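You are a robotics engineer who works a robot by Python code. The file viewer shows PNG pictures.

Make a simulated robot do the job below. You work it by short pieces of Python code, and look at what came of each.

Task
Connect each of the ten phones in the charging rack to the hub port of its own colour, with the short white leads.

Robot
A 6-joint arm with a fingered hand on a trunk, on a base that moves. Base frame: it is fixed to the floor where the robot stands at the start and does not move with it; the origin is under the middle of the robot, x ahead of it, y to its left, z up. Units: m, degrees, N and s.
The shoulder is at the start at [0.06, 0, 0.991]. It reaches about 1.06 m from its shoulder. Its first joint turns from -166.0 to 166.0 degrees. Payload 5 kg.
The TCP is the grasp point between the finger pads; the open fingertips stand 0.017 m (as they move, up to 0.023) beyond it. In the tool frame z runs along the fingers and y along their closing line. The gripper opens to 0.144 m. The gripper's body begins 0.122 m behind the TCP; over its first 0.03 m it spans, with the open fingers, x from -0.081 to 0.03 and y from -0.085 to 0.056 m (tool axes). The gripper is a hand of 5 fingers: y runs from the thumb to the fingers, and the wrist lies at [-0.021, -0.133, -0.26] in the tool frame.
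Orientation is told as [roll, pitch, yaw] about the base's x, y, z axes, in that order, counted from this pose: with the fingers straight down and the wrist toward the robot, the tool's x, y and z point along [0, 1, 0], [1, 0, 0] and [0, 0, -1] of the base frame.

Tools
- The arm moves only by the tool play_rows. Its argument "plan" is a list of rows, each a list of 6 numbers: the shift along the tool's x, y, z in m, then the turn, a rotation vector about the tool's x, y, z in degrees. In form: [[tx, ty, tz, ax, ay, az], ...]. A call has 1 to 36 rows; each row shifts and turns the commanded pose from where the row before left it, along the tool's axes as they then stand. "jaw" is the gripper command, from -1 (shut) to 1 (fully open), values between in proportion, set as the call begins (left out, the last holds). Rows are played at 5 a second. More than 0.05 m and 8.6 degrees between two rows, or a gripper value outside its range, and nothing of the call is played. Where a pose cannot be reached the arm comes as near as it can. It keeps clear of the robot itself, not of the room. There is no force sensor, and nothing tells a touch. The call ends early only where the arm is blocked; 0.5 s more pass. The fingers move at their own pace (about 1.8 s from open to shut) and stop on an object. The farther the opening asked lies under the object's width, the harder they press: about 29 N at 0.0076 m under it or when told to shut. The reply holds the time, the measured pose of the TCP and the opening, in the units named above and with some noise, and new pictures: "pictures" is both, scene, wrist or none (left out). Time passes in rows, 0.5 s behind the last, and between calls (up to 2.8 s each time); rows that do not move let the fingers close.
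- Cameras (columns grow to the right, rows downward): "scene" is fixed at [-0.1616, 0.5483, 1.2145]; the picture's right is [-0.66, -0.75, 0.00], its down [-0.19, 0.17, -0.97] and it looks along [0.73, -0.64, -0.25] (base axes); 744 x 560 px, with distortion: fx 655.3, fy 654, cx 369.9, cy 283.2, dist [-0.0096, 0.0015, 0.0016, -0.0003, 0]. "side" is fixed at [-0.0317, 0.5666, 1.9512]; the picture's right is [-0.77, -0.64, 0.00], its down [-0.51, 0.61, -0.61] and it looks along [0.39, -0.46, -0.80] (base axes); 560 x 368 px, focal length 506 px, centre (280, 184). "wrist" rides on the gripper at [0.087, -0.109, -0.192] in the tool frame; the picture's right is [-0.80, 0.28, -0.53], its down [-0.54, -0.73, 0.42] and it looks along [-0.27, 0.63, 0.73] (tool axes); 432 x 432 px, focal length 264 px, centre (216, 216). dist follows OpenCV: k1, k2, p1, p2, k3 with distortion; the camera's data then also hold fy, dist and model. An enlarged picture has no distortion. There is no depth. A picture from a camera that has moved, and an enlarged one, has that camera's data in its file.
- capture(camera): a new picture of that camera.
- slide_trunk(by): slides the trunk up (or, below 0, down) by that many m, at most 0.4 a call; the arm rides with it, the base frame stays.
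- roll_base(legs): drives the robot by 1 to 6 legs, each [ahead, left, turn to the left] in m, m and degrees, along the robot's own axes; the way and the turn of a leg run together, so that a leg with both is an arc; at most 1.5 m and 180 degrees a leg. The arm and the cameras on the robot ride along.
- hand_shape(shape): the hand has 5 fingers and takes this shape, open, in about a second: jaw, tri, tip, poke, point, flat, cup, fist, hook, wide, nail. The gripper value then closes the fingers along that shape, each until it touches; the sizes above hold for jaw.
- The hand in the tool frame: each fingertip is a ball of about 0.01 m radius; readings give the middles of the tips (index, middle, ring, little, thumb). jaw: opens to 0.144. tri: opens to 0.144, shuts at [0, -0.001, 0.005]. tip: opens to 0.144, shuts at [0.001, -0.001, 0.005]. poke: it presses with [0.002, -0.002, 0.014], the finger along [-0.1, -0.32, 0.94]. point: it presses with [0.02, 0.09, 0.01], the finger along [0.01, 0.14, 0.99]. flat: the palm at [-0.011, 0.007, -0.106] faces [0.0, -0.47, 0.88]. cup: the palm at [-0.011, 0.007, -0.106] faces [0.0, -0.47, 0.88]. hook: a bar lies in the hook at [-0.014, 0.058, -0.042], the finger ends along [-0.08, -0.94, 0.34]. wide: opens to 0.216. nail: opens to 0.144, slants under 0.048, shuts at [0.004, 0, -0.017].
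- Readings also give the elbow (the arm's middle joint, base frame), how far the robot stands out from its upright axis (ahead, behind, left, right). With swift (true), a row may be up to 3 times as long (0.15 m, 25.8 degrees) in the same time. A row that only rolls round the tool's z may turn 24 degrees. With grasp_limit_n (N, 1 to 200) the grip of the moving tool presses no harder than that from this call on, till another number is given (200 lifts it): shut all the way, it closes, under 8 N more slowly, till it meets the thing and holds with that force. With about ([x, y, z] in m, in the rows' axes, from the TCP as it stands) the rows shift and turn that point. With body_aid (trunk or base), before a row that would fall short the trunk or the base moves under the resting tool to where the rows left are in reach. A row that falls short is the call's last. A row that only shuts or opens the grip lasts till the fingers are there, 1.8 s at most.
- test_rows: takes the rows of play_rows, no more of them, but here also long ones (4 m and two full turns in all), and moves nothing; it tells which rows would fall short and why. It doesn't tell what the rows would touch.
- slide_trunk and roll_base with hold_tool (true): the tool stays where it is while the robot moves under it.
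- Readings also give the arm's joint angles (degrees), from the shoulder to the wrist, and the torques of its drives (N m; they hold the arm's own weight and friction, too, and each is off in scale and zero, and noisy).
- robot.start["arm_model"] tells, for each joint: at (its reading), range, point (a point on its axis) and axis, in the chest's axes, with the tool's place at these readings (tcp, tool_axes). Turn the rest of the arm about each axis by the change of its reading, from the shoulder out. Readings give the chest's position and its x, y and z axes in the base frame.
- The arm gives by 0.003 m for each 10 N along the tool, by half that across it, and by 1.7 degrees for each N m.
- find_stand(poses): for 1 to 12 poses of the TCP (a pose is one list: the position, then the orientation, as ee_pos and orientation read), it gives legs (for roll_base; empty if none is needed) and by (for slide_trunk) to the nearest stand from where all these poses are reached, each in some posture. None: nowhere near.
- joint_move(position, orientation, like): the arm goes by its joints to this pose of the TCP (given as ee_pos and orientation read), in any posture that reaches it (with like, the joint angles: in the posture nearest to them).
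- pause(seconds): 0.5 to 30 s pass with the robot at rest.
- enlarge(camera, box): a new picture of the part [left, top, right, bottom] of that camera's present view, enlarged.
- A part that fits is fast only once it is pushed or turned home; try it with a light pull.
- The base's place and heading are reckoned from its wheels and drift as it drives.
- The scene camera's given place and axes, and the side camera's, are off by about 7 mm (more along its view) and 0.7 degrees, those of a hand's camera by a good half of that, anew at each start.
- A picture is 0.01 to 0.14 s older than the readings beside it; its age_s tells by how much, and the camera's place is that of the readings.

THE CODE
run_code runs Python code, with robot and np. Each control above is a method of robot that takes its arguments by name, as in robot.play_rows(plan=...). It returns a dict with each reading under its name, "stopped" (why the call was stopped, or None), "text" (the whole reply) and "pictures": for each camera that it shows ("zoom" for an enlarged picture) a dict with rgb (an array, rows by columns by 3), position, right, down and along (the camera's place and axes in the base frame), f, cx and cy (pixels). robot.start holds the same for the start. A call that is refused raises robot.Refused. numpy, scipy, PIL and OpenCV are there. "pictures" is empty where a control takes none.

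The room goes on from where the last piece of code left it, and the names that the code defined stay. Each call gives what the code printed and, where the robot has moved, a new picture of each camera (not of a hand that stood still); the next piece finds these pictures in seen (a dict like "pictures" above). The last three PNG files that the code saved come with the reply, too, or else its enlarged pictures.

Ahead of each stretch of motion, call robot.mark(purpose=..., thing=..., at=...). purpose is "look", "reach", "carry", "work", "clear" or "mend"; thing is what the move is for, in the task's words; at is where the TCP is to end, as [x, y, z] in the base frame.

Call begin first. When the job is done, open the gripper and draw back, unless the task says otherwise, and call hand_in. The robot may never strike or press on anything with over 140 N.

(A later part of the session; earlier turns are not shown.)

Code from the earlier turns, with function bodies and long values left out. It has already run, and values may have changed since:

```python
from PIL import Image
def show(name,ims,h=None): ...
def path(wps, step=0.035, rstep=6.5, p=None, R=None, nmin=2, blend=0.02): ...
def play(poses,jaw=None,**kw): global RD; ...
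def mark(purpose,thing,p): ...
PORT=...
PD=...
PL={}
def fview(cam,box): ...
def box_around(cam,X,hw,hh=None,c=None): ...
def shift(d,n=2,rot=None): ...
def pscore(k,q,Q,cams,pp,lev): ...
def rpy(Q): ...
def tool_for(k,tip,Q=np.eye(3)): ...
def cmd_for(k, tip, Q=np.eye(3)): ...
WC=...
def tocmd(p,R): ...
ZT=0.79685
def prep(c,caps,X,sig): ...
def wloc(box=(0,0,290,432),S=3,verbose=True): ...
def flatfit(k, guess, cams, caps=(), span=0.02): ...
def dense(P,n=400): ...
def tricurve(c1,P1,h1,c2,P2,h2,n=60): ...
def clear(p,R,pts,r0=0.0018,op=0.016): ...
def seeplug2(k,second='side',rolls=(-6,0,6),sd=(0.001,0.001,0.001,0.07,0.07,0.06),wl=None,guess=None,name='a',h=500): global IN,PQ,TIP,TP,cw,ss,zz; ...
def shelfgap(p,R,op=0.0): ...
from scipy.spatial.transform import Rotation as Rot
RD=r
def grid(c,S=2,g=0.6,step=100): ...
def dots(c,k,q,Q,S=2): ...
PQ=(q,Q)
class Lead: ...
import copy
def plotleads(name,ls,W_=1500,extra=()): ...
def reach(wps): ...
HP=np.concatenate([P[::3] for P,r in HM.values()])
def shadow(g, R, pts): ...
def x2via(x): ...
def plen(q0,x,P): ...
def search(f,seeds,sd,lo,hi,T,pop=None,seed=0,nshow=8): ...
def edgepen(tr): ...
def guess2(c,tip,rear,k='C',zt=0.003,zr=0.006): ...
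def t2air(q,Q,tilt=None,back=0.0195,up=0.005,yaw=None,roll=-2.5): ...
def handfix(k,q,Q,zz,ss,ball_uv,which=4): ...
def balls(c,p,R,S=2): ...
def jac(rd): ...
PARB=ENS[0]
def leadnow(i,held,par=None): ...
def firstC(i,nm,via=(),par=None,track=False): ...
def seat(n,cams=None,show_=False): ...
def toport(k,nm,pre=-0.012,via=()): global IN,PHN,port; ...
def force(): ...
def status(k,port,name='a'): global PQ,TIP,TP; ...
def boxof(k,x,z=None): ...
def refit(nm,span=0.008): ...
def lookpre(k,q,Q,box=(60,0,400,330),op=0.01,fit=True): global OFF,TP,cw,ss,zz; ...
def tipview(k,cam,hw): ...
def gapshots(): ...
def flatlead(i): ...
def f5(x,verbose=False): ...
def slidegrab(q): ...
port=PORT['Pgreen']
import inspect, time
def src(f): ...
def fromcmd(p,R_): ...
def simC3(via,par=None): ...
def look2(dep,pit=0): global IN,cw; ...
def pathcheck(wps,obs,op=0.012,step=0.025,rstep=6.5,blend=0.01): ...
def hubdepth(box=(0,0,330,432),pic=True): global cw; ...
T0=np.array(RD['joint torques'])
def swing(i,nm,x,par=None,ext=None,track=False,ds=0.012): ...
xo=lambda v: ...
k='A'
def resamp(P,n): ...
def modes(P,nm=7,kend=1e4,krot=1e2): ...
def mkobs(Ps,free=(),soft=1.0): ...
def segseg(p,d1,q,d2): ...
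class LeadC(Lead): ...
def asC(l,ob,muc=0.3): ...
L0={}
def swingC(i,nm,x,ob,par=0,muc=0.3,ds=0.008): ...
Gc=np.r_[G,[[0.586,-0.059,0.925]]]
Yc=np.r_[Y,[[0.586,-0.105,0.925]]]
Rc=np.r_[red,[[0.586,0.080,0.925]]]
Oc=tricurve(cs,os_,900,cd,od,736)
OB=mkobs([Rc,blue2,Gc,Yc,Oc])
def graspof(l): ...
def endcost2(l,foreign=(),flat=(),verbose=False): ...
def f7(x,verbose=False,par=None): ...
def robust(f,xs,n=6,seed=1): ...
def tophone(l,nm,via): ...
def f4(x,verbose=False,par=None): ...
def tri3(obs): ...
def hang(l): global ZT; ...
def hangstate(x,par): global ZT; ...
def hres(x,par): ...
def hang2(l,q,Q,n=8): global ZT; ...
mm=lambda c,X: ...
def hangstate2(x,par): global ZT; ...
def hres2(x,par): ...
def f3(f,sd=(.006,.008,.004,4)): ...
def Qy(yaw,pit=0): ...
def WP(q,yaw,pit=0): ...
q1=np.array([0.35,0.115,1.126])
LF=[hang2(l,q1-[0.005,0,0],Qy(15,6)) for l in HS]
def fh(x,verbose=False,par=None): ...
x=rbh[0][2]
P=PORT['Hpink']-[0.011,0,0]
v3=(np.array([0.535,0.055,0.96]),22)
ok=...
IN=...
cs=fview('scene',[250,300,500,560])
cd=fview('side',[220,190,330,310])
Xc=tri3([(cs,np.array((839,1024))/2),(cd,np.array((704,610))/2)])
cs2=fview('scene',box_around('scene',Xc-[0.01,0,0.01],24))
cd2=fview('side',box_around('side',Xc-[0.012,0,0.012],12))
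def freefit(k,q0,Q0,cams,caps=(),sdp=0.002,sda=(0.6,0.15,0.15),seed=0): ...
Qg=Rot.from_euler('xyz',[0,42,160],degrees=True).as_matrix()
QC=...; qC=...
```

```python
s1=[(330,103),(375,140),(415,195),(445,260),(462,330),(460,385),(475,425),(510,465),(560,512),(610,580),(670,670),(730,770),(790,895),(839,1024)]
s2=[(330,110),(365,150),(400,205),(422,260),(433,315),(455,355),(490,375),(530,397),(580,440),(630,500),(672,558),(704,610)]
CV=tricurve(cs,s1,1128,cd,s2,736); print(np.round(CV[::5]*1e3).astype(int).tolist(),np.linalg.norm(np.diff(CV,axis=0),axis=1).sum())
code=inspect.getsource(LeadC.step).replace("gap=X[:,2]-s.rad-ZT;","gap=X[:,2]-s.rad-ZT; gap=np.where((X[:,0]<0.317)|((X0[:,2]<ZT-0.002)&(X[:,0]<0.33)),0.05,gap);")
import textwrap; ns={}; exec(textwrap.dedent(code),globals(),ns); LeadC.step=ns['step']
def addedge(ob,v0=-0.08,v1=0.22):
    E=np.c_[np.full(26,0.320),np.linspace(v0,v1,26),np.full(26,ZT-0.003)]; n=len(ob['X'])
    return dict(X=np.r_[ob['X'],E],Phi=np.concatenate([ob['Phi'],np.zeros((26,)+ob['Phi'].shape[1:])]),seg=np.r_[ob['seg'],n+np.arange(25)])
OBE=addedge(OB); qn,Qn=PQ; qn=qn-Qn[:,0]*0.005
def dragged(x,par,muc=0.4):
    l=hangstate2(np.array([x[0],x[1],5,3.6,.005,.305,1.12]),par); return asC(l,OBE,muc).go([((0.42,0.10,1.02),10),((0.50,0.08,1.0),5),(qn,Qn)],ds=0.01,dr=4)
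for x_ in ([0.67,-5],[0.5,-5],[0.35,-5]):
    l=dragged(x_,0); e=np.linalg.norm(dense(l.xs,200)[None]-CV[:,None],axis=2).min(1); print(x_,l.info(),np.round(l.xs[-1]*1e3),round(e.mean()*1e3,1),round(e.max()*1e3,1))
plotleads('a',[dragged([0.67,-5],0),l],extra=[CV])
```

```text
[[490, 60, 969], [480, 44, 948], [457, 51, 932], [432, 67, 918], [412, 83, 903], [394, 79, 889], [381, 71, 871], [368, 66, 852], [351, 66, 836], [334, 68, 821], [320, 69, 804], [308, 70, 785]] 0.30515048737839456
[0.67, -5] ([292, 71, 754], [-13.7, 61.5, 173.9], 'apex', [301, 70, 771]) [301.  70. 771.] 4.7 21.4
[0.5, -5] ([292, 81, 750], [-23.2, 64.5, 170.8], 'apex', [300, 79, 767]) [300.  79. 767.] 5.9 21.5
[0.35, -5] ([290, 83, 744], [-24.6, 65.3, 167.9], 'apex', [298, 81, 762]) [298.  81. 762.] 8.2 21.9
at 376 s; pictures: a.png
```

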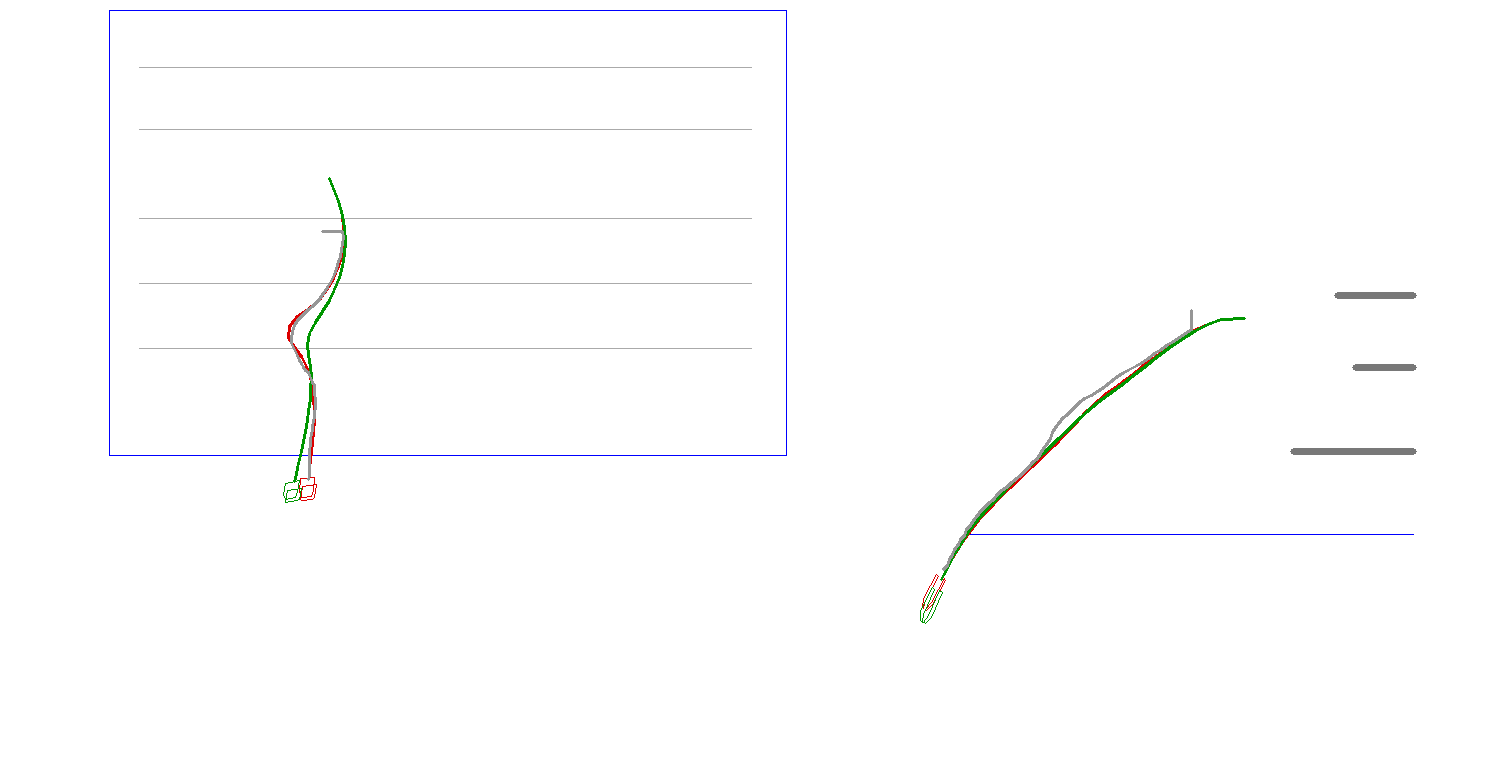

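```python
DS=[]
for x_,p_ in (([0.67,20],0),([0.67,-30],0)):
    l=dragged(x_,p_); e=np.linalg.norm(dense(l.xs,200)[None]-CV[5:,None],axis=2).min(1); print(x_,l.info(),round(e.mean()*1e3,1),round(e.max()*1e3,1))
def dragged2(tu,tl,par,sk=0.67):
    l=hangstate2(np.array([sk,-5,5,3.6,.005,.305,1.12]),par); l.pp[:11,0]+=np.radians(tu)/11; l.pp[14:,0]+=np.radians(tl)/13
    return asC(l,OBE,0.4).go([((0.42,0.10,1.02),10),((0.50,0.08,1.0),5),(qn,Qn)],ds=0.01,dr=4)
for tu,tl in ((-20,0),(-40,0),(-30,-10),(20,0)):
    l=dragged2(tu,tl,0); e=np.linalg.norm(dense(l.xs,200)[None]-CV[5:,None],axis=2).min(1); print(tu,tl,l.info(),round(e.mean()*1e3,1),round(e.max()*1e3,1))
```

```text
[0.67, 20] ([291, 70, 754], [19.6, 60.3, 174.6], 'apex', [300, 69, 771]) 8.7 21.7
[0.67, -30] ([293, 74, 755], [-49.3, 62.2, 171.6], 'apex', [302, 72, 771]) 2.6 6.3
-20 0 ([294, 76, 755], [-48.8, 62.3, 169.9], 'apex', [303, 75, 772]) 4.8 13.5
-40 0 ([295, 85, 757], [-87.5, 61.5, 163.2], 'apex', [304, 82, 774]) 11.7 31.8
-30 -10 ([295, 82, 757], [-79.7, 61.9, 165.7], 'apex', [303, 80, 774]) 9.2 23.7
20 0 ([290, 69, 755], [16.6, 59.5, 174.6], 'apex', [300, 68, 771]) 11.4 29.4
at 376 s; pictures: none, as the robot has not moved
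```

```python
DS=[dragged([0.67,-26],0),dragged([0.69,-20],1),dragged([0.65,-32],2)]
def runD(x,p_,mu=None,muc=0.4):
    l=copy.deepcopy(DS[p_]); l.tr=[]; l.amax=0; l.muc=muc; l.par=dict(l.par)
    if mu: l.par['mu']=mu
    return l.go([(a-[0.005,0,0],Qy(b,4)) for a,b in x2via(np.array(x))]+[(P-[0.037,0,0],0),(P,0)],ds=0.008,dr=4)
ls=[]
for x_ in ([],[0.55,0.05,1.04,10],[0.555,0.05,1.07,10],[0.555,0.0,1.06,0],[0.555,-0.02,1.04,-10],[0.555,0.09,1.07,10]):
    print(x_)
    for p_,mu in ((0,.32),(1,.2),(2,.45)):
        l=runD(x_,p_,mu); print('   ',l.info(),round(l.amax*1e3))
        if p_==0: ls.append(l)
plotleads('a',ls,extra=l.loops())
```

```text
[]
    ([313, 59, 799], [3.1, 16.4, 175.0], 'apex', [331, 57, 804]) 11
    ([315, 60, 800], [10.5, 15.3, 174.4], 'apex', [333, 58, 805]) 11
    ([312, 60, 799], [-1.7, 16.3, 174.8], 'apex', [330, 58, 804]) 12
[0.55, 0.05, 1.04, 10]
    ([312, 32, 799], [3.8, 17.0, -178.1], 'apex', [331, 33, 804]) 11
    ([314, 32, 799], [10.5, 16.4, -178.1], 'apex', [332, 32, 805]) 11
    ([311, 43, 798], [-1.6, 17.4, 179.2], 'apex', [329, 42, 804]) 12
[0.555, 0.05, 1.07, 10]
    ([347, 1, 800], [2.0, 1.0, -162.3], 'apex', [365, 7, 800]) 17
    ([354, -38, 800], [3.2, 2.0, -152.0], 'apex', [371, -29, 801]) 15
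    ([359, 23, 800], [1.6, 0.2, -162.2], 'apex', [377, 29, 800]) 19
[0.555, 0.0, 1.06, 0]
    ([345, -3, 800], [2.1, 1.2, -161.6], 'apex', [363, 3, 800]) 17
    ([349, -31, 800], [3.1, 2.0, -155.5], 'apex', [366, -23, 801]) 15
    ([353, 11, 800], [1.5, 0.3, -161.8], 'apex', [371, 17, 800]) 19
[0.555, -0.02, 1.04, -10]
    ([339, 11, 801], [6.4, -0.4, -167.4], 'apex', [358, 15, 800]) 18
    ([337, -2, 801], [15.6, 0.2, -166.3], 'apex', [355, 3, 801]) 16
    ([341, 17, 800], [1.2, -0.2, -167.0], 'apex', [359, 21, 800]) 20
[0.555, 0.09, 1.07, 10]
    ([346, 10, 800], [1.9, 0.9, -164.8], 'apex', [364, 15, 800]) 17
    ([353, -34, 800], [3.2, 2.0, -153.3], 'apex', [370, -26, 801]) 15
    ([359, 35, 800], [1.4, 0.3, -164.8], 'apex', [378, 40, 800]) 19
at 376 s; pictures: a.png
```

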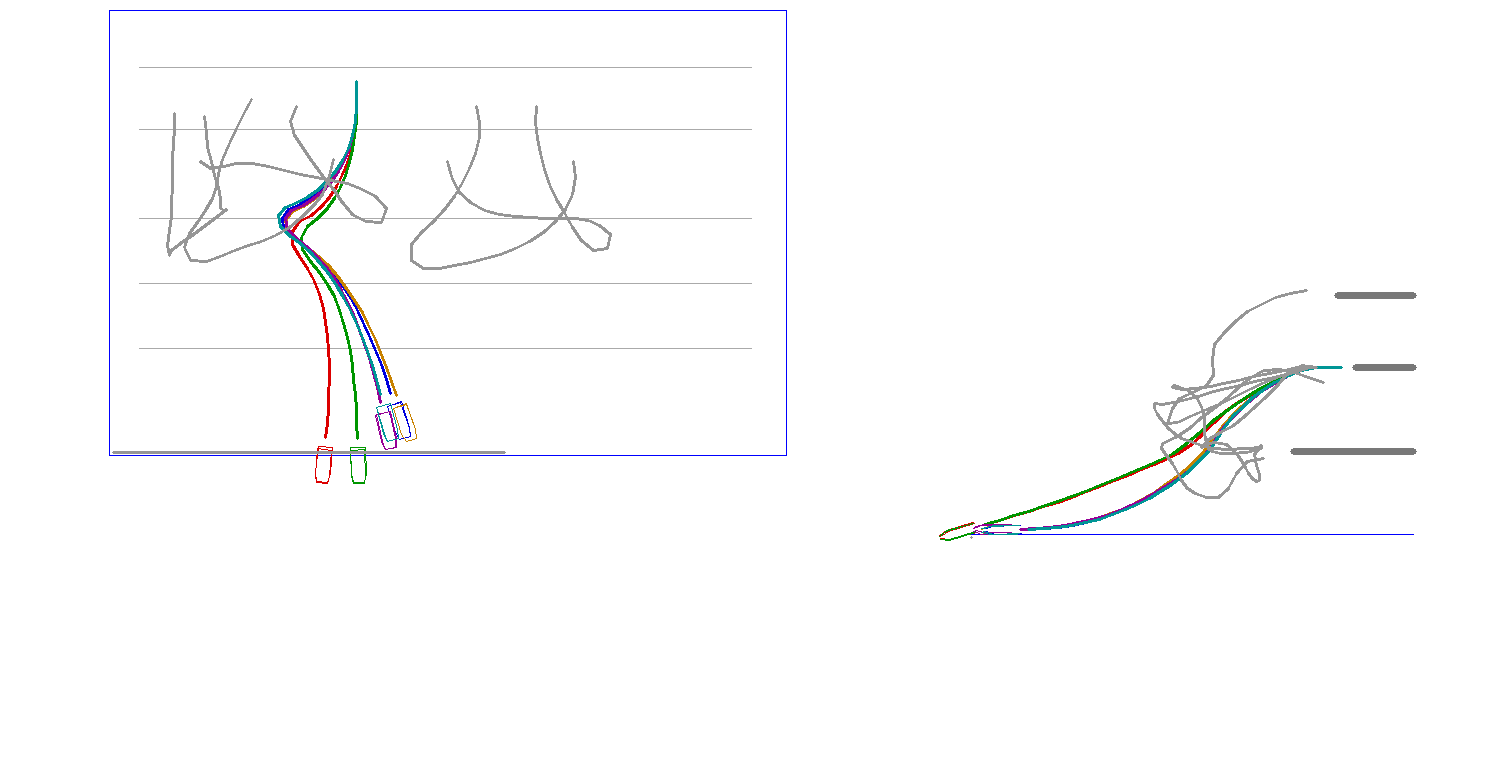

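```python
g,R=tool_for(k,PORT['Hpink']+[0.011,0,0]); print(shelfgap(g,R),clear(g,R,dense(Oc,100),op=0),reach([fromcmd(*cmd_for(k,PORT['Hpink']+[0.017,0,0]))]))
toport(k,'Hpink',pre=-0.016)
```

```text
{'index': 5.9, 'thumb': 7.4, 'middle': 26.9, 'ring': 52.4, 'little': 72.3, 'palm': 25.3} {'index': 118.3, 'thumb': 39.9, 'middle': 92.9, 'ring': 86.2, 'little': 85.5, 'palm': 88.3} ok
t 377.0 stop None cmd [557.3  40.6 920.9] open 0.0001 tips [  4.5  12.7 -15.5   1.6  -4.9 -18.4] tq [0.23, -30.98, 0.51, -17.57, -2.46, -0.93, 0.07] chz 0.8707
loc inliers 91 d [-1.3  0.2  2.5]
slide 0.00 side -0.12 pivot 0.2 roll 3.5 n 45 med 0.16 n dir [ 0.   -0.86  0.51] tip [599.99  34.76 925.61] [ 4.   0.  -0.1] tool-cmd [-2.53 -0.35 -3.22]
tip-port [-15.91   1.57   0.61] in hand [25.88  5.47 -6.57] [  3.6 -11.8  -0.4] [-22.4, 32.2, 0.0, 59.0, -75.4, 116.7, 65.0]
at 377 s; pictures: scene, wrist, side, a.png
```

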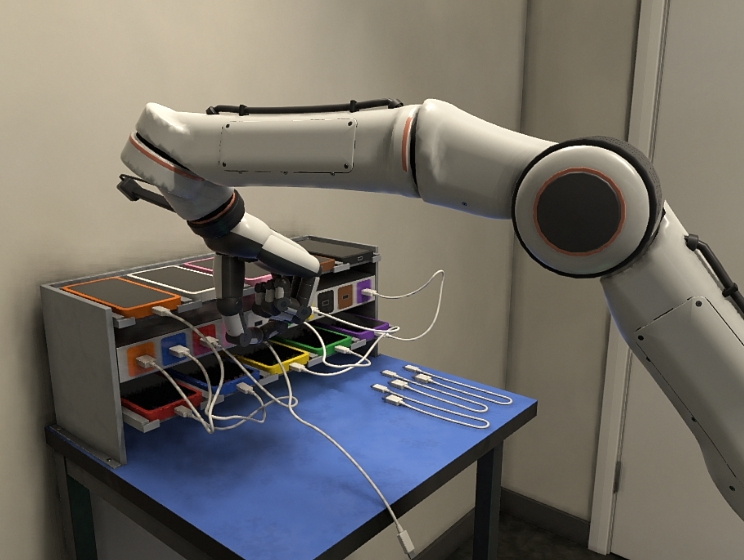

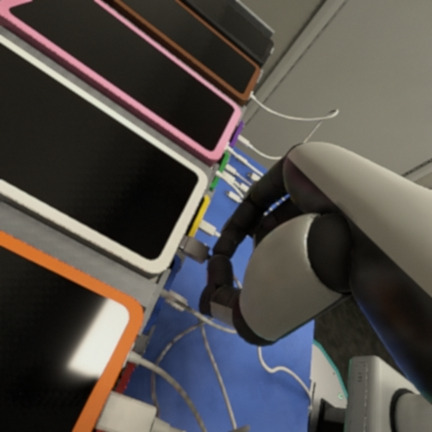

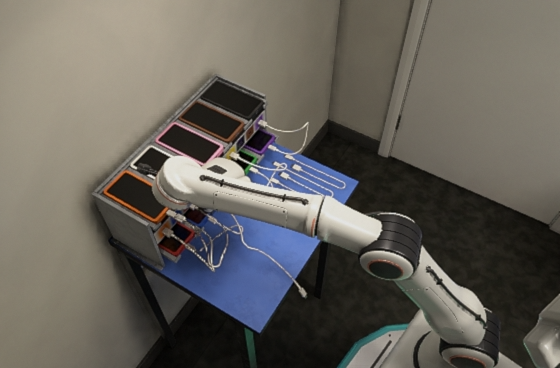

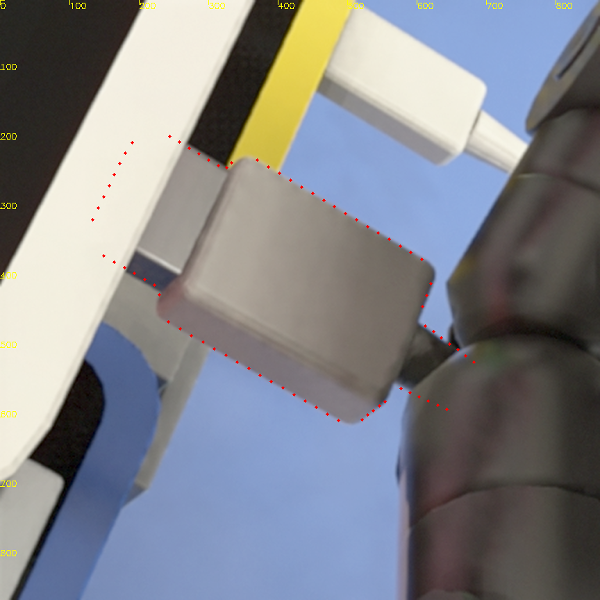

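```python
def enter2(k,pt,depth,pre,Q,n1=4,n2=4):
    t1=cmd_for(k,pt+[pre,0,0],Q); t2=cmd_for(k,pt+[depth,0,0],Q)
    return path([t1],nmin=n1)+path([t2],p=t1[0],R=t1[1],nmin=n2)
Rx=lambda a:Rot.from_euler('x',a,degrees=True).as_matrix()
def hubin(dv=0,dz=0,roll=2):
    global T0
    T0=np.array(RD['joint torques'])
    play(enter2(k,port+[0,dv,dz],0.004,-0.003,Rx(roll))); d=hubdepth()
    if d>0.0012 and force()<6.5:
        play(shift([0.006,0,0],n=3)); d=hubdepth()
        if d>0.005 and force()<11.5:
            play(shift([0.0068,0,0],n=4)); d=hubdepth()
mark('work','lead plug into the pink hub port',cmd_for(k,port+[0.009,0,0])[0])
hubin(0.0003,0.0003)
```

```text
t 378.9 stop None cmd [577.3  39.  920.3] open 0.0001 tips [  4.5  12.7 -15.5   1.6  -4.9 -18.4] tq [2.11, -31.98, 0.48, -18.12, -3.02, -2.08, 0.21] chz 0.8707
loc inliers 61 d [-3.9 -1.   0.4]
tool-cmd [-3.03 -1.2  -4.17] tip-port (rigid) [ 3.44 -0.69 -0.04] F 5.9
t 379.8 stop None cmd [583.3  39.  920.3] open 0.0001 tips [  4.9  12.  -15.7   2.6  -5.3 -18.8] tq [1.16, -31.5, 0.1, -19.06, -2.94, -2.41, 0.27] chz 0.8707
loc inliers 63 d [-9.  -0.7  1.6]
tool-cmd [-1.66 -0.41 -6.71] tip-port (rigid) [10.46  0.1  -0.87] F 7.9
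t 380.8 stop None cmd [590.1  39.  920.3] open 0.0001 tips [  4.9  12.  -15.7   1.5  -5.1 -17.9] tq [-0.09, -31.03, 0.28, -19.83, -3.15, -4.39, 0.73] chz 0.8718
loc inliers 53 d [-0.6 -1.2  1.3]
tool-cmd [-6.58  0.59 -1.74] tip-port (rigid) [12.79  0.77  1.82] F 17.7
at 381 s; pictures: scene, wrist, side, a.png
```

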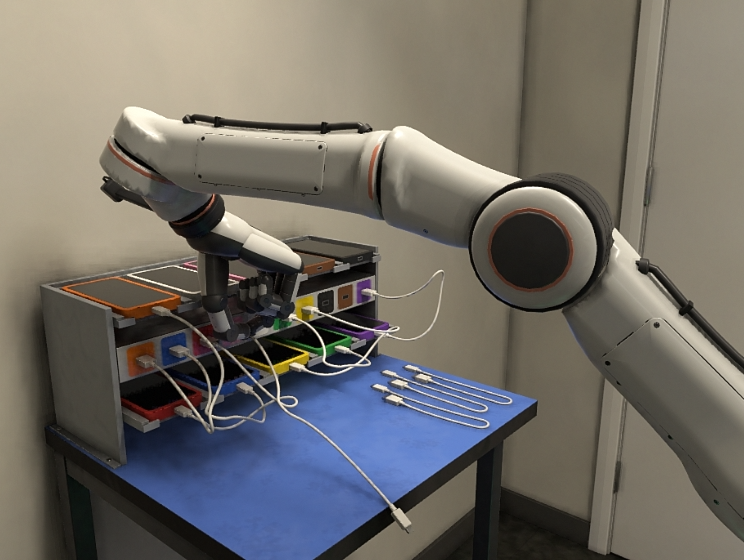

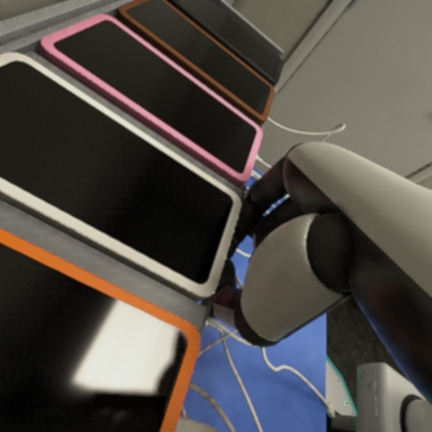

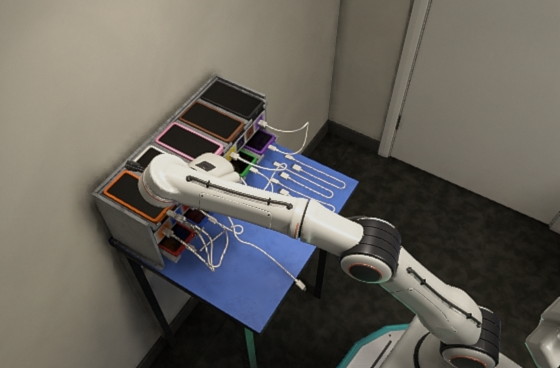

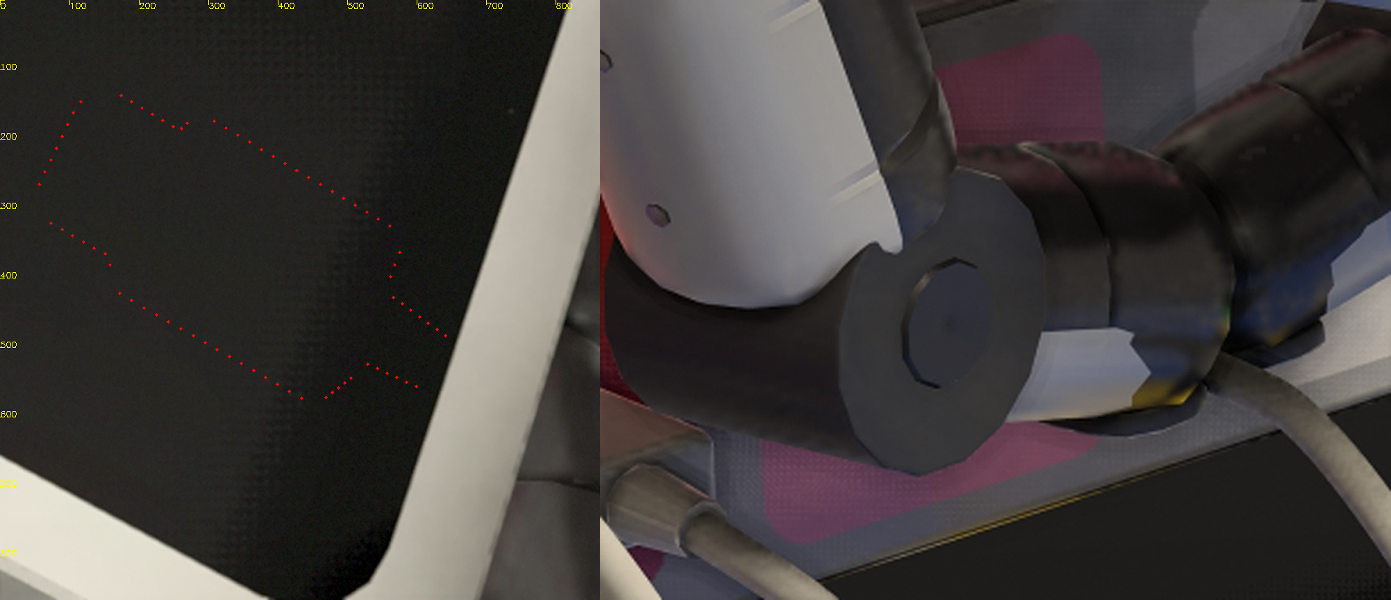

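```python
play(shift([-0.010,0,0],n=3)); d=hubdepth(pic=False)
cs=fview('scene',[190,300,500,560]); cd=fview('side',[190,190,330,310])
Image.fromarray(grid(cs,2,0.8)).save('a.png'); Image.fromarray(grid(cd,2,0.7)).save('b.png')
for nm in ('A7','C7','A8','C8','A9','C9'):
    qq=np.r_[PL[nm][:2],ZT+.004]; PL[nm]=flatfit(nm[0],PL[nm],[fview('scene',box_around('scene',qq,30))],span=0.004)
```

```text
t 381.6 stop None cmd [580.1  39.  920.3] open 0.0001 tips [  5.1  11.5 -16.7   2.7  -5.2 -18.3] tq [0.92, -32.41, -0.04, -17.21, -2.38, -0.25, -0.11] chz 0.871
loc inliers 58 d [ 0.5 -1.2  0.1]
tool-cmd [-0.26 -1.   -3.68] tip-port (rigid) [ 9.12 -0.43 -0.02] F -3.3
flat [ 475.1 -149. ] -0.3 40.1
flat [ 519.9 -170.9] -0.4 36.9
flat [ 505.5 -201.3] 0.2 38.3
flat [ 545.2 -225.8] 0.5 35.1
flat [ 490.4 -244.5] 1.3 40.4
flat [ 530.6 -268.2] 1.1 37.1
at 382 s; pictures: scene, wrist, side, a.png, b.png
```

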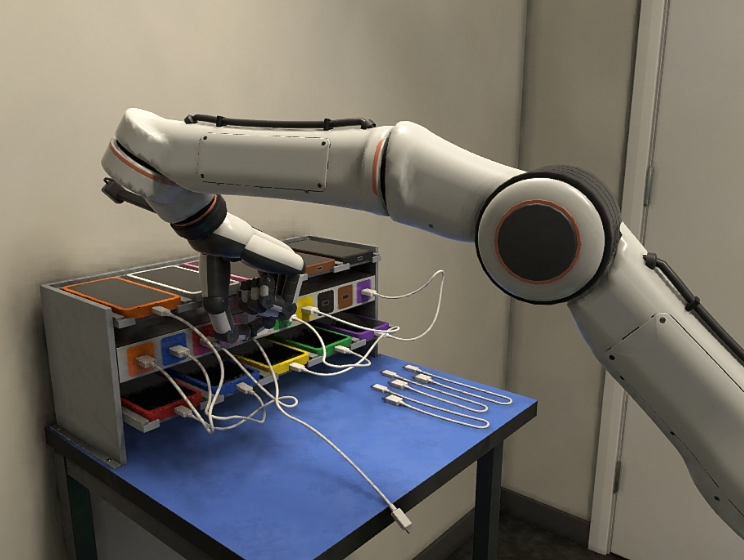

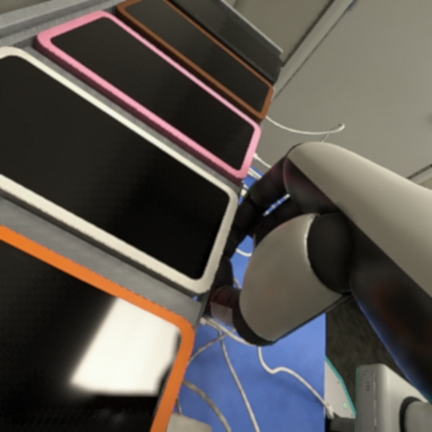

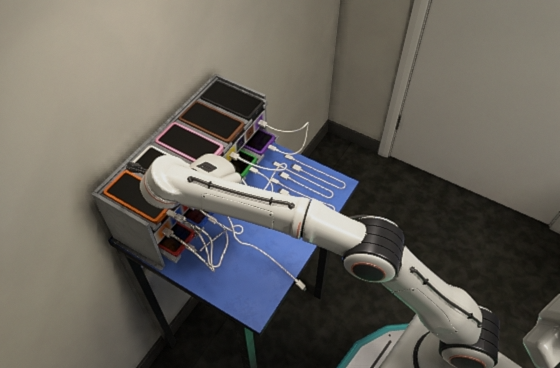

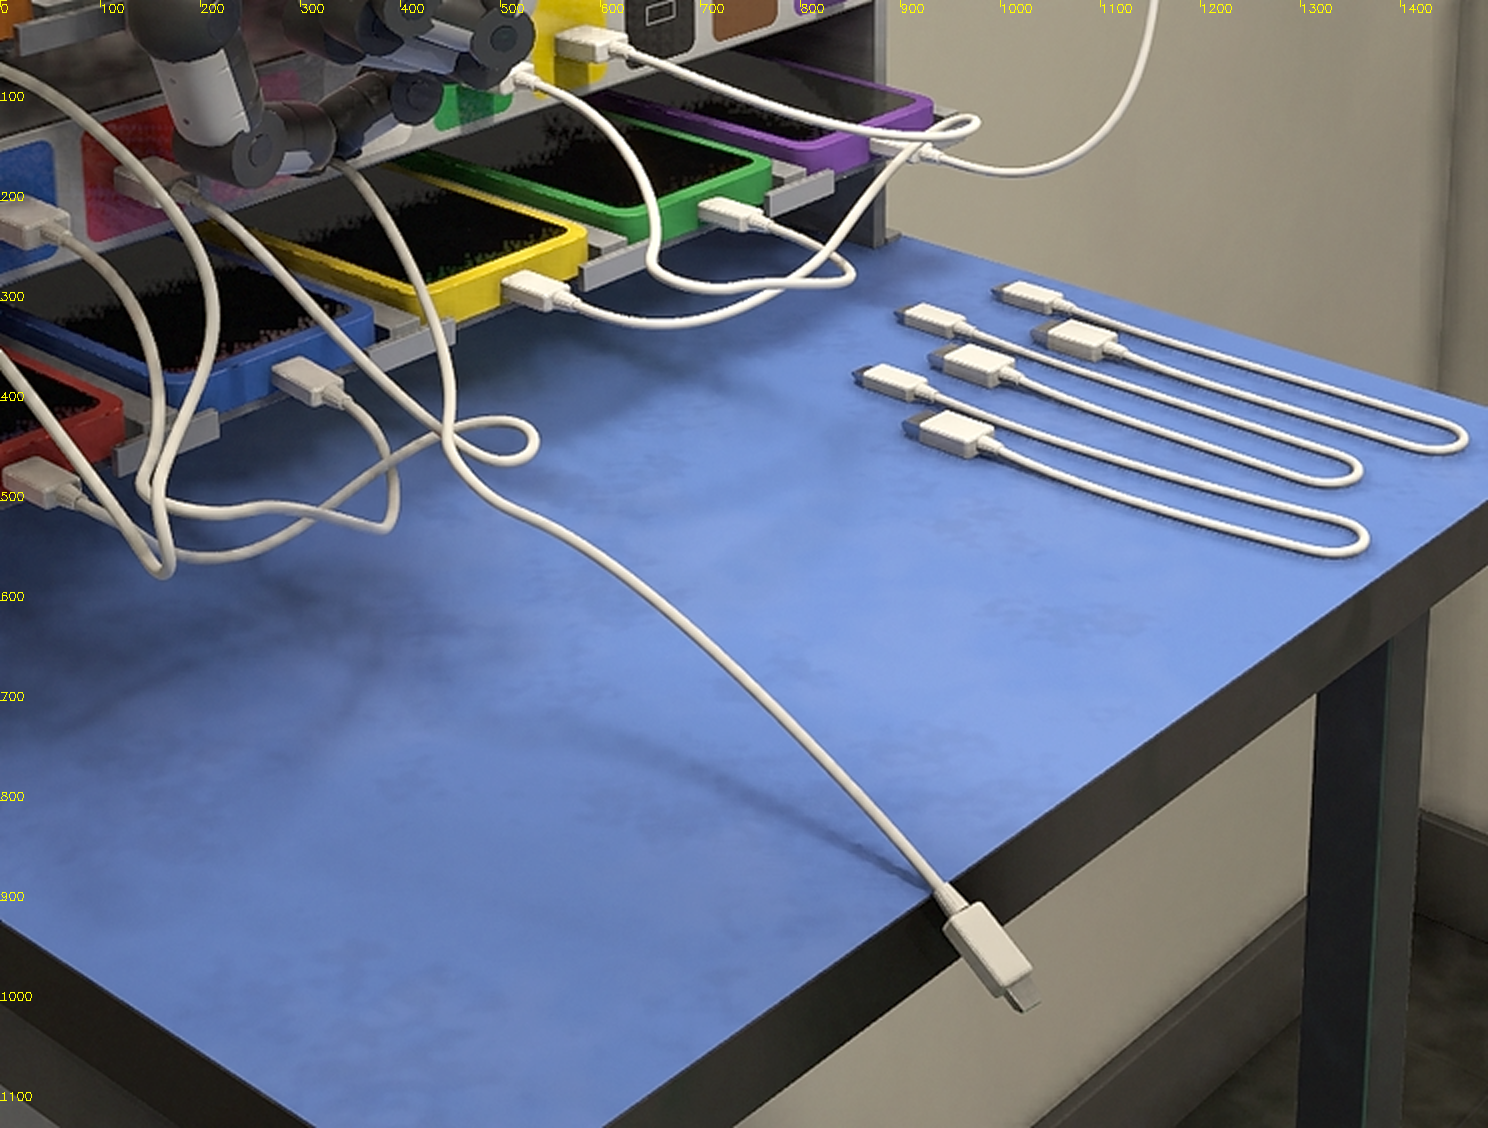

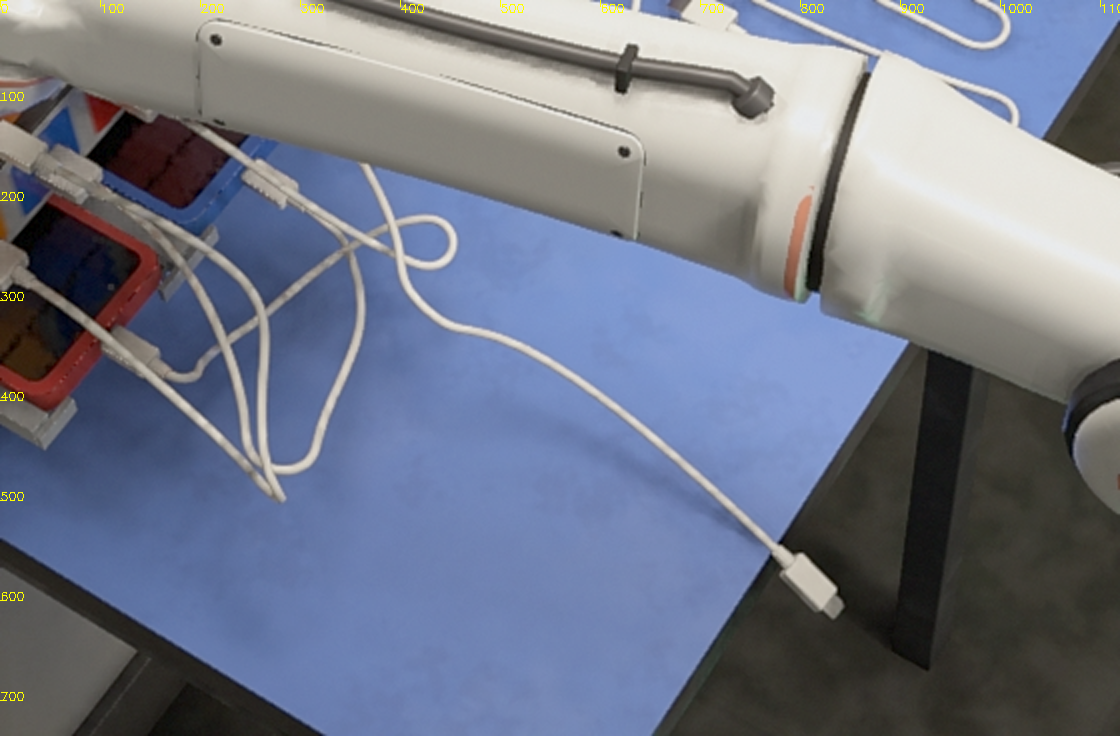

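```python
Xc=tri3([(cs,np.array((941,886))/2),(cd,np.array((778,550))/2)])
cs2=fview('scene',box_around('scene',Xc-[0.015,0,0.008],30)); cd2=fview('side',box_around('side',Xc-[0.015,0,0.008],14))
Qg=Rot.from_euler('xyz',[0,28,175],degrees=True).as_matrix(); qC4,QC4=freefit('C',Xc+Qg[:,0]*0.019,Qg,[cs2,cd2],sdp=0.001,sda=(0.3,0.1,0.1))
show('a',[dots(cs2,'C',qC4,QC4),dots(cd2,'C',qC4,QC4)],500)
s1=[(345,165),(385,220),(420,285),(443,355),(448,420),(458,465),(495,503),(560,540),(640,590),(740,680),(850,790),(941,886)]
s2=[(330,105),(368,168),(390,220),(402,270),(418,305),(455,327),(510,342),(580,385),(650,435),(720,495),(778,550)]
PK=tricurve(cs,s1,1128,cd,s2,736); print(np.round(PK[::5]*1e3).astype(int).tolist())
OBE=addedge(OB,-0.1,0.22)
for mu in (0.32,0.2,0.12):
    l=asC(L0[4,0],OBE,0.4); l.par=dict(l.par,mu=mu); l.go([((0.329,0.1205,1.038),Qy(25,7))],ds=0.008,dr=3); a=l.info()
    m=asC(LF[0],OBE,0.4); m.par=dict(m.par,mu=mu); m.go([(x[:3]-[0.005,0,0],Qy(x[3],13)),(x[4:7]-[0.005,0,0],Qy(x[7],4)),(qn,Qn)],ds=0.008,dr=3)
    print(mu,a,m.info())
```

```text
[312.4  64.9 800.3] [np.float64(0.5), np.float64(0.5)]
free [297.5  65.5 788.8] [ -4.7  28.9 173.6] 64.8
[[535, 64, 942], [543, 40, 912], [525, 43, 894], [498, 61, 882], [476, 77, 869], [456, 72, 858], [438, 62, 848], [414, 61, 841], [393, 59, 831], [374, 57, 820], [352, 58, 812], [331, 61, 805]]
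0.32 ([353, 47, 812], [38.1, 52.3, -21.8], 'apex', [227, 86, 947]) ([377, 107, 801], [156.1, 2.5, 128.4], 'apex', [389, 92, 802])
0.2 ([347, 51, 812], [36.7, 54.3, -20.2], 'apex', [223, 86, 950]) ([379, 109, 802], [153.3, 2.5, 127.7], 'apex', [391, 94, 803])
0.12 ([342, 56, 812], [36.0, 56.1, -18.1], 'apex', [221, 86, 953]) ([388, 117, 802], [144.3, 2.5, 123.5], 'apex', [399, 101, 803])
at 382 s; pictures: a.png
```

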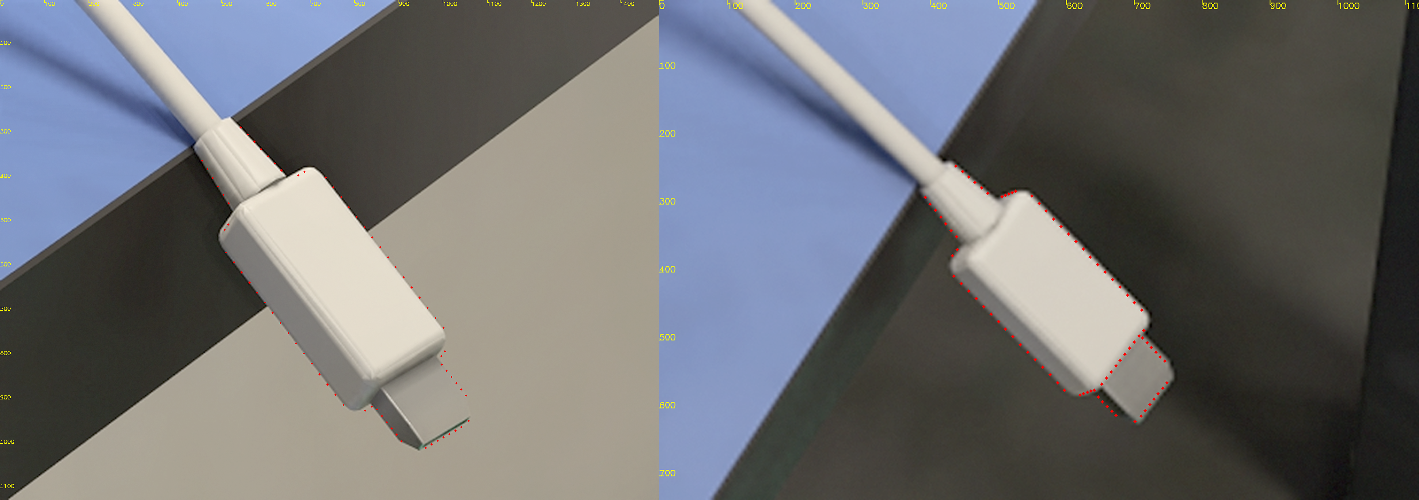

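```python
for my,ei in ((1,1.12),(0.7,1.12),(0.5,1.12),(0.35,1.12)):
    par=dict(PARB); par['My']*=my; par['Mt']*=my; par['EI']*=ei; par['GJ']*=ei
    l=Lead('A',[0.4676,0.0017,ZT+PD['A']['h']],-2,par); l=asC(l,OBE,0.4); l.go([(l.q+[-.004,0,.02],0),((0.329,0.1205,1.038),Qy(25,7))],ds=0.008,dr=3); a=l.info()
    h=hang(Lead.go(copy.deepcopy(l),[]) if False else copy.deepcopy(l))
    print(my,a,'kink',round(np.degrees(l.pp[9:15,2].sum())),'hang',np.round(h.xs[-1]*1e3),round(np.degrees(h.pp[9:15,2].sum())))
```

```text
1 ([345, 51, 812], [35.3, 56.0, -19.5], 'apex', [222, 83, 952]) kink 180 hang [287.  83. 792.] 180
0.7 ([380, 36, 811], [62.9, 42.0, -24.7], 'apex', [244, 97, 930]) kink 165 hang [294.  84. 754.] 123
0.5 ([411, 44, 807], [-4.4, 32.7, -20.2], 'apex', [267, 77, 924]) kink 180 hang [296. 105. 751.] 180
0.35 ([431, 34, 805], [-2.1, 25.9, -24.5], 'apex', [286, 83, 916]) kink 165 hang [303. 107. 744.] 165
at 382 s; pictures: none, as the robot has not moved
```

```python
def mkpar(my,ei,mu):
    par=dict(PARB); par['My']*=my; par['Mt']*=my; par['EI']*=ei; par['GJ']*=ei; par['mu']=mu; return par
ENS2=[mkpar(0.73,1.12,0.3),mkpar(1.0,1.0,0.2),mkpar(1.3,1.15,0.4),mkpar(0.6,1.0,0.45)]
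PKc=np.r_[[[0.586,0.033,0.925],[0.565,0.034,0.921]],PK[5::3],[qC4]]
OBW=addedge(mkobs([Rc,Gc,Yc,PKc],free=(3,)),-0.25,0.10)
L1={}
def swingE(i,nm,x,ob,par=0,muc=0.4,ds=0.01):
    if (i,par) not in L1:
        l=leadnow(i,'A',ENS2[par]); L1[i,par]=l.go([(l.q+[-0.004,0,0.02],0)])
    P=PORT[nm]-[0.011,0,0]; return asC(L1[i,par],ob,muc).go([(a-[0.005,0,0],Qy(b,0)) for a,b in x2via(np.array(x))]+[(P-[0.037,0,0],0),(P,0)],ds=ds,dr=4)
def short(l): g,R,yaw,pitch,roll=graspof(l); return '(%d,%d,%d r%d p%d y%d)'%(*(l.fq*1e3),rpy(l.fQ)[0],pitch,yaw)
t=time.time()
for v1 in ([0.334,-0.06,1.04,10],[0.30,-0.06,1.04,10],[0.27,-0.06,1.0,10],[0.25,-0.06,0.95,10],[0.30,-0.02,1.06,10],[0.28,-0.10,1.03,10],[0.32,-0.04,1.09,10]):
    print(v1,[short(swingE(7,'Hwhite',v1+[0.535,0.0,0.96,22],OBW,p_)) for p_ in range(4)])
print(time.time()-t)
```

```text
[0.334, -0.06, 1.04, 10] ['(420,-132,802 r88 p0 y221)', '(408,-117,803 r54 p5 y222)', '(383,-96,803 r31 p9 y212)', '(428,-141,802 r86 p0 y226)']
[0.3, -0.06, 1.04, 10] ['(411,-122,802 r88 p0 y216)', '(403,-111,803 r69 p5 y218)', '(380,-92,803 r35 p9 y210)', '(405,-137,802 r87 p0 y217)']
[0.27, -0.06, 1.0, 10] ['(420,-128,802 r89 p1 y220)', '(412,-121,803 r41 p6 y225)', '(387,-103,803 r33 p9 y215)', '(408,-143,802 r88 p0 y217)']
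[0.25, -0.06, 0.95, 10] ['(427,-137,802 r89 p1 y224)', '(424,-132,803 r35 p7 y231)', '(395,-113,803 r30 p10 y219)', '(417,-149,802 r89 p0 y219)']
[0.3, -0.02, 1.06, 10] ['(391,-108,802 r87 p0 y209)', '(361,-46,802 r85 p1 y190)', '(361,-46,803 r84 p8 y191)', '(383,-110,802 r87 p0 y207)']
[0.28, -0.1, 1.03, 10] ['(419,-125,802 r89 p1 y219)', '(413,-123,803 r61 p5 y224)', '(371,-82,802 r1 p13 y206)', '(409,-148,802 r88 p0 y219)']
[0.32, -0.04, 1.09, 10] ['(381,-106,802 r86 p0 y207)', '(376,-60,802 r90 p2 y195)', '(365,-56,803 r80 p8 y195)', '(376,-106,802 r86 p-1 y204)']
22.531365156173706
at 382 s; pictures: none, as the robot has not moved
```

```python
def endcost3(l,foreign=(),flat=(),verbose=False):
    g,R,yaw,pitch,roll=graspof(l); c={}
    c['roll']=min((roll/15)**2,12); c['pitch']=(max(abs(pitch)-15,0)/12)**2; c['yaw']=(max(-85-yaw,yaw-205,0)/7)**2+(abs(yaw)/150)**2
    m=min(l.fq[0]-.29,0.205-l.fq[1],l.fq[1]+.285,0.21-g[1],g[1]+.29); c['edge']=(min(m,0)/.008)**2
    own=dense(l.xs[:-3],60); own=own[own[:,2]>ZT+0.007]; c['own']=(max(shadow(g,R,own).max()+0.004,0)/.008)**2 if len(own) else 0
    c['for']=sum((max(shadow(g,R,P).max(),0)/.015)**2 for P in foreign)
    c['flat']=sum((max(0.022-np.linalg.norm(P[:,None,:2]-np.array([g[:2]+R[:2,1]*.012,g[:2]-R[:2,1]*.012,g[:2]-R[:2,1]*.04,l.fq[:2]])[None],axis=2).min(),0)/.005)**2 for P in flat)
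    c['rack']=(max((g+HP@R.T)[:,0].max()+0.015-0.54,(g+R@WC['p'])[0]+0.03-0.6,0)/.008)**2
    if verbose: print(short(l),{k:round(float(v),1) for k,v in c.items() if v>0.05})
    return sum(c.values())
def mkf(i,nm,ob,flat,keep=None,flip=1.0):
    def f(x,verbose=False,par=0):
        try: l=swingE(i,nm,x,ob,par,(.4,.2,.7,.4)[par],ds=0.012)
        except np.linalg.LinAlgError: return 50.
        lp=l.loops()[:-1]; c=endcost3(l,lp,flat,verbose)+(l.amax/0.03)**2+plen(L1[i,par].q,x,PORT[nm])/0.15+flip*(l.fQ[2,2]<0)
        T=np.array(l.tr); low=T[T[...,2]<ZT+0.008]
        for Pf in flat: c+=(max(0.012-np.linalg.norm(low[::3,None,:2]-Pf[None,::2,:2],axis=2).min(),0)/.008)**2
        if keep is not None: c+=(np.linalg.norm(lp[keep][-1]-ob['X'][26*keep+25])/0.012)**2
        return (c,l) if verbose else c
    return f
def fN(f,cut=[99.]):
    def g(x):
        cs_=[]
        for p_ in (0,2,1,3):
            cs_.append(f(x+np.tile((.004,.005,.004,3),len(x)//4)*np.random.randn(len(x)),False,p_))
            if cs_[-1]>g.best+6: return max(cs_)+2*(4-len(cs_))*0.25
        c=0.5*np.mean(cs_)+0.5*max(cs_); g.best=min(g.best,c); return c
    g.best=12.; return g
fw=mkf(7,'Hwhite',OBW,[flatlead(8)],keep=3); gw_=fN(fw)
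lo=np.array([0.27,-0.16,0.88,-40, 0.36,-0.14,0.95,-40, 0.49,-0.07,0.935,22]); hi=np.array([0.45,0.10,1.11,70, 0.52,0.12,1.10,70, 0.545,0.08,1.0,45])
seeds=[[0.346,0.03,1.075,22,0.47,-0.044,1.016,5,0.53,-0.02,0.96,22],[0.35,0.02,1.05,24,0.47,0.07,1.03,10,0.53,0.03,0.97,22],[0.36,-0.03,1.10,-10,0.46,-0.03,1.06,-10,0.53,-0.02,0.97,22],[0.34,0.0,1.045,32,0.48,0.085,1.045,22,0.53,0.03,0.97,22],[0.30,-0.03,1.10,10,0.43,-0.03,1.02,10,0.53,-0.01,0.96,22]]
SD=np.array([.025,.04,.03,15,.03,.04,.03,15,.012,.025,.015,6])
popw=search(gw_,seeds,SD,lo,hi,270)
```

```text
150
8.3 [([337, 46, 1110], 42), ([471, 49, 984], 37), ([521, 37, 971], 25)]
8.4 [([321, 15, 1110], 41), ([480, 64, 983], 23), ([518, 31, 983], 24)]
8.5 [([351, 55, 1110], 42), ([444, 82, 993], 36), ([515, 28, 976], 24)]
8.7 [([334, 46, 1104], 45), ([427, 74, 1002], 25), ([512, 5, 995], 22)]
8.7 [([381, 59, 1110], -8), ([411, -23, 1061], 1), ([527, 3, 960], 36)]
8.7 [([393, 64, 1110], -16), ([394, -22, 1060], 6), ([535, 3, 980], 29)]
8.8 [([375, 70, 1110], -13), ([399, -16, 1069], 5), ([532, 15, 968], 34)]
8.8 [([372, 77, 1110], -17), ([396, -16, 1075], 4), ([526, 9, 965], 34)]
at 382 s; pictures: none, as the robot has not moved
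```

```python
popw=search(gw_,seeds,SD,lo,hi,230,pop=popw,seed=2)
for c_,x in popw[:5]: print([short(fw(x,True,p_)[1]) for p_ in range(4)])
```

```text
219
8.1 [([339, 57, 1110], 45), ([472, 54, 984], 39), ([518, 42, 971], 26)]
8.1 [([347, 51, 1110], 40), ([464, 30, 980], 37), ([521, 37, 966], 23)]
8.2 [([337, 65, 1110], 44), ([475, 47, 995], 39), ([509, 28, 972], 25)]
8.3 [([339, 65, 1110], 45), ([471, 57, 989], 39), ([513, 29, 971], 27)]
8.3 [([344, 57, 1110], 43), ([479, 55, 986], 47), ([515, 17, 973], 25)]
8.3 [([347, 56, 1110], 48), ([477, 43, 990], 46), ([519, 16, 976], 25)]
8.3 [([337, 46, 1110], 42), ([471, 49, 984], 37), ([521, 37, 971], 25)]
8.4 [([334, 68, 1108], 45), ([470, 61, 989], 50), ([517, 23, 965], 25)]
(357,-20,799 r-178 p0 y159) {'yaw': 1.1, 'own': 0.1, 'for': 0.3}
(367,15,800 r175 p2 y160) {'roll': 0.1, 'yaw': 1.1, 'own': 0.2, 'for': 0.6}
(361,2,801 r179 p12 y166) {'yaw': 1.2, 'own': 0.1}
(355,-39,799 r2 p0 y206) {'yaw': 1.9}
['(357,-20,799 r-178 p0 y159)', '(367,15,800 r175 p2 y160)', '(361,2,801 r179 p12 y166)', '(355,-39,799 r2 p0 y206)']
(360,-26,799 r-178 p0 y160) {'yaw': 1.1, 'own': 0.2, 'for': 0.8}
(364,11,800 r175 p3 y161) {'roll': 0.1, 'yaw': 1.2, 'own': 0.3, 'for': 0.4}
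(359,-3,802 r-179 p13 y169) {'yaw': 1.3, 'own': 0.2}
(358,-45,799 r2 p0 y208) {'yaw': 2.1}
['(360,-26,799 r-178 p0 y160)', '(364,11,800 r175 p3 y161)', '(359,-3,802 r-179 p13 y169)', '(358,-45,799 r2 p0 y208)']
(352,-13,799 r-178 p0 y159) {'yaw': 1.1, 'for': 0.3}
(369,20,800 r174 p2 y159) {'roll': 0.1, 'yaw': 1.1, 'own': 0.2, 'for': 0.8}
(365,7,801 r177 p11 y162) {'yaw': 1.2}
(350,-28,799 r1 p0 y202) {'yaw': 1.8}
['(352,-13,799 r-178 p0 y159)', '(369,20,800 r174 p2 y159)', '(365,7,801 r177 p11 y162)', '(350,-28,799 r1 p0 y202)']
(354,-14,799 r-178 p0 y158) {'yaw': 1.1, 'for': 0.5}
(370,22,800 r174 p2 y158) {'roll': 0.1, 'yaw': 1.1, 'own': 0.1, 'for': 0.9}
(366,9,801 r176 p11 y161) {'yaw': 1.2, 'for': 0.1}
(351,-31,799 r1 p0 y203) {'yaw': 1.8}
['(354,-14,799 r-178 p0 y158)', '(370,22,800 r174 p2 y158)', '(366,9,801 r176 p11 y161)', '(351,-31,799 r1 p0 y203)']
(359,-19,799 r-178 p0 y158) {'yaw': 1.1, 'own': 0.1, 'for': 0.4}
(369,17,800 r174 p3 y159) {'roll': 0.1, 'yaw': 1.1, 'own': 0.3, 'for': 0.7}
(366,3,801 r177 p12 y163) {'yaw': 1.2, 'own': 0.1, 'for': 0.1}
(357,-38,799 r1 p0 y207) {'yaw': 2.0}
['(359,-19,799 r-178 p0 y158)', '(369,17,800 r174 p3 y159)', '(366,3,801 r177 p12 y163)', '(357,-38,799 r1 p0 y207)']
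at 382 s; pictures: none, as the robot has not moved
```

```python
for x_ in ([0.30,-0.03,1.11,10,0.36,-0.03,1.02,10,0.53,-0.0,0.96,22],[0.32,-0.04,1.10,25,0.40,-0.03,1.02,25,0.53,0.0,0.96,22],[0.32,-0.0,1.10,40,0.40,0.0,1.02,35,0.53,0.0,0.96,22],[0.32,-0.07,1.10,0,0.40,-0.05,1.02,0,0.53,-0.01,0.96,22],[0.325,0.04,1.10,44,0.42,0.045,1.02,40,0.52,0.03,0.97,25]):
    ls=[swingE(7,'Hwhite',x_,OBW,p_,ds=0.008) for p_ in range(4)]; print(x_[:8],[short(l) for l in ls],[round(np.array(l.tr)[:,-4:,2].min()*1e3) for l in ls])
plotleads('a',ls,extra=ls[0].loops()+[np.array(l.tr)[:,-4:].mean(1) for l in ls])
```

```text
[0.3, -0.03, 1.11, 10, 0.36, -0.03, 1.02, 10] ['(387,-128,802 r85 p0 y213)', '(356,-48,802 r84 p1 y191)', '(363,-49,803 r84 p8 y192)', '(358,-84,802 r84 p-1 y197)'] [698, 720, 735, 796]
[0.32, -0.04, 1.1, 25, 0.4, -0.03, 1.02, 25] ['(383,-117,802 r86 p0 y210)', '(380,-69,802 r88 p2 y198)', '(366,-59,803 r84 p8 y196)', '(371,-106,802 r85 p-1 y205)'] [795, 768, 769, 796]
[0.32, -0.0, 1.1, 40, 0.4, 0.0, 1.02, 35] ['(375,-92,802 r85 p0 y204)', '(356,-48,802 r83 p1 y191)', '(363,-48,803 r85 p8 y192)', '(361,-95,799 r2 p0 y211)'] [795, 745, 771, 796]
[0.32, -0.07, 1.1, 0, 0.4, -0.05, 1.02, 0] ['(386,-118,802 r86 p0 y211)', '(366,-58,802 r86 p1 y194)', '(369,-67,803 r78 p8 y199)', '(373,-115,802 r85 p-1 y206)'] [796, 730, 768, 796]
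[0.325, 0.04, 1.1, 44, 0.42, 0.045, 1.02, 40] ['(344,-70,800 r3 p1 y199)', '(350,-14,802 r84 p1 y180)', '(350,-21,802 r1 p13 y184)', '(358,-60,799 r2 p0 y205)'] [795, 753, 772, 796]
at 382 s; pictures: a.png
```

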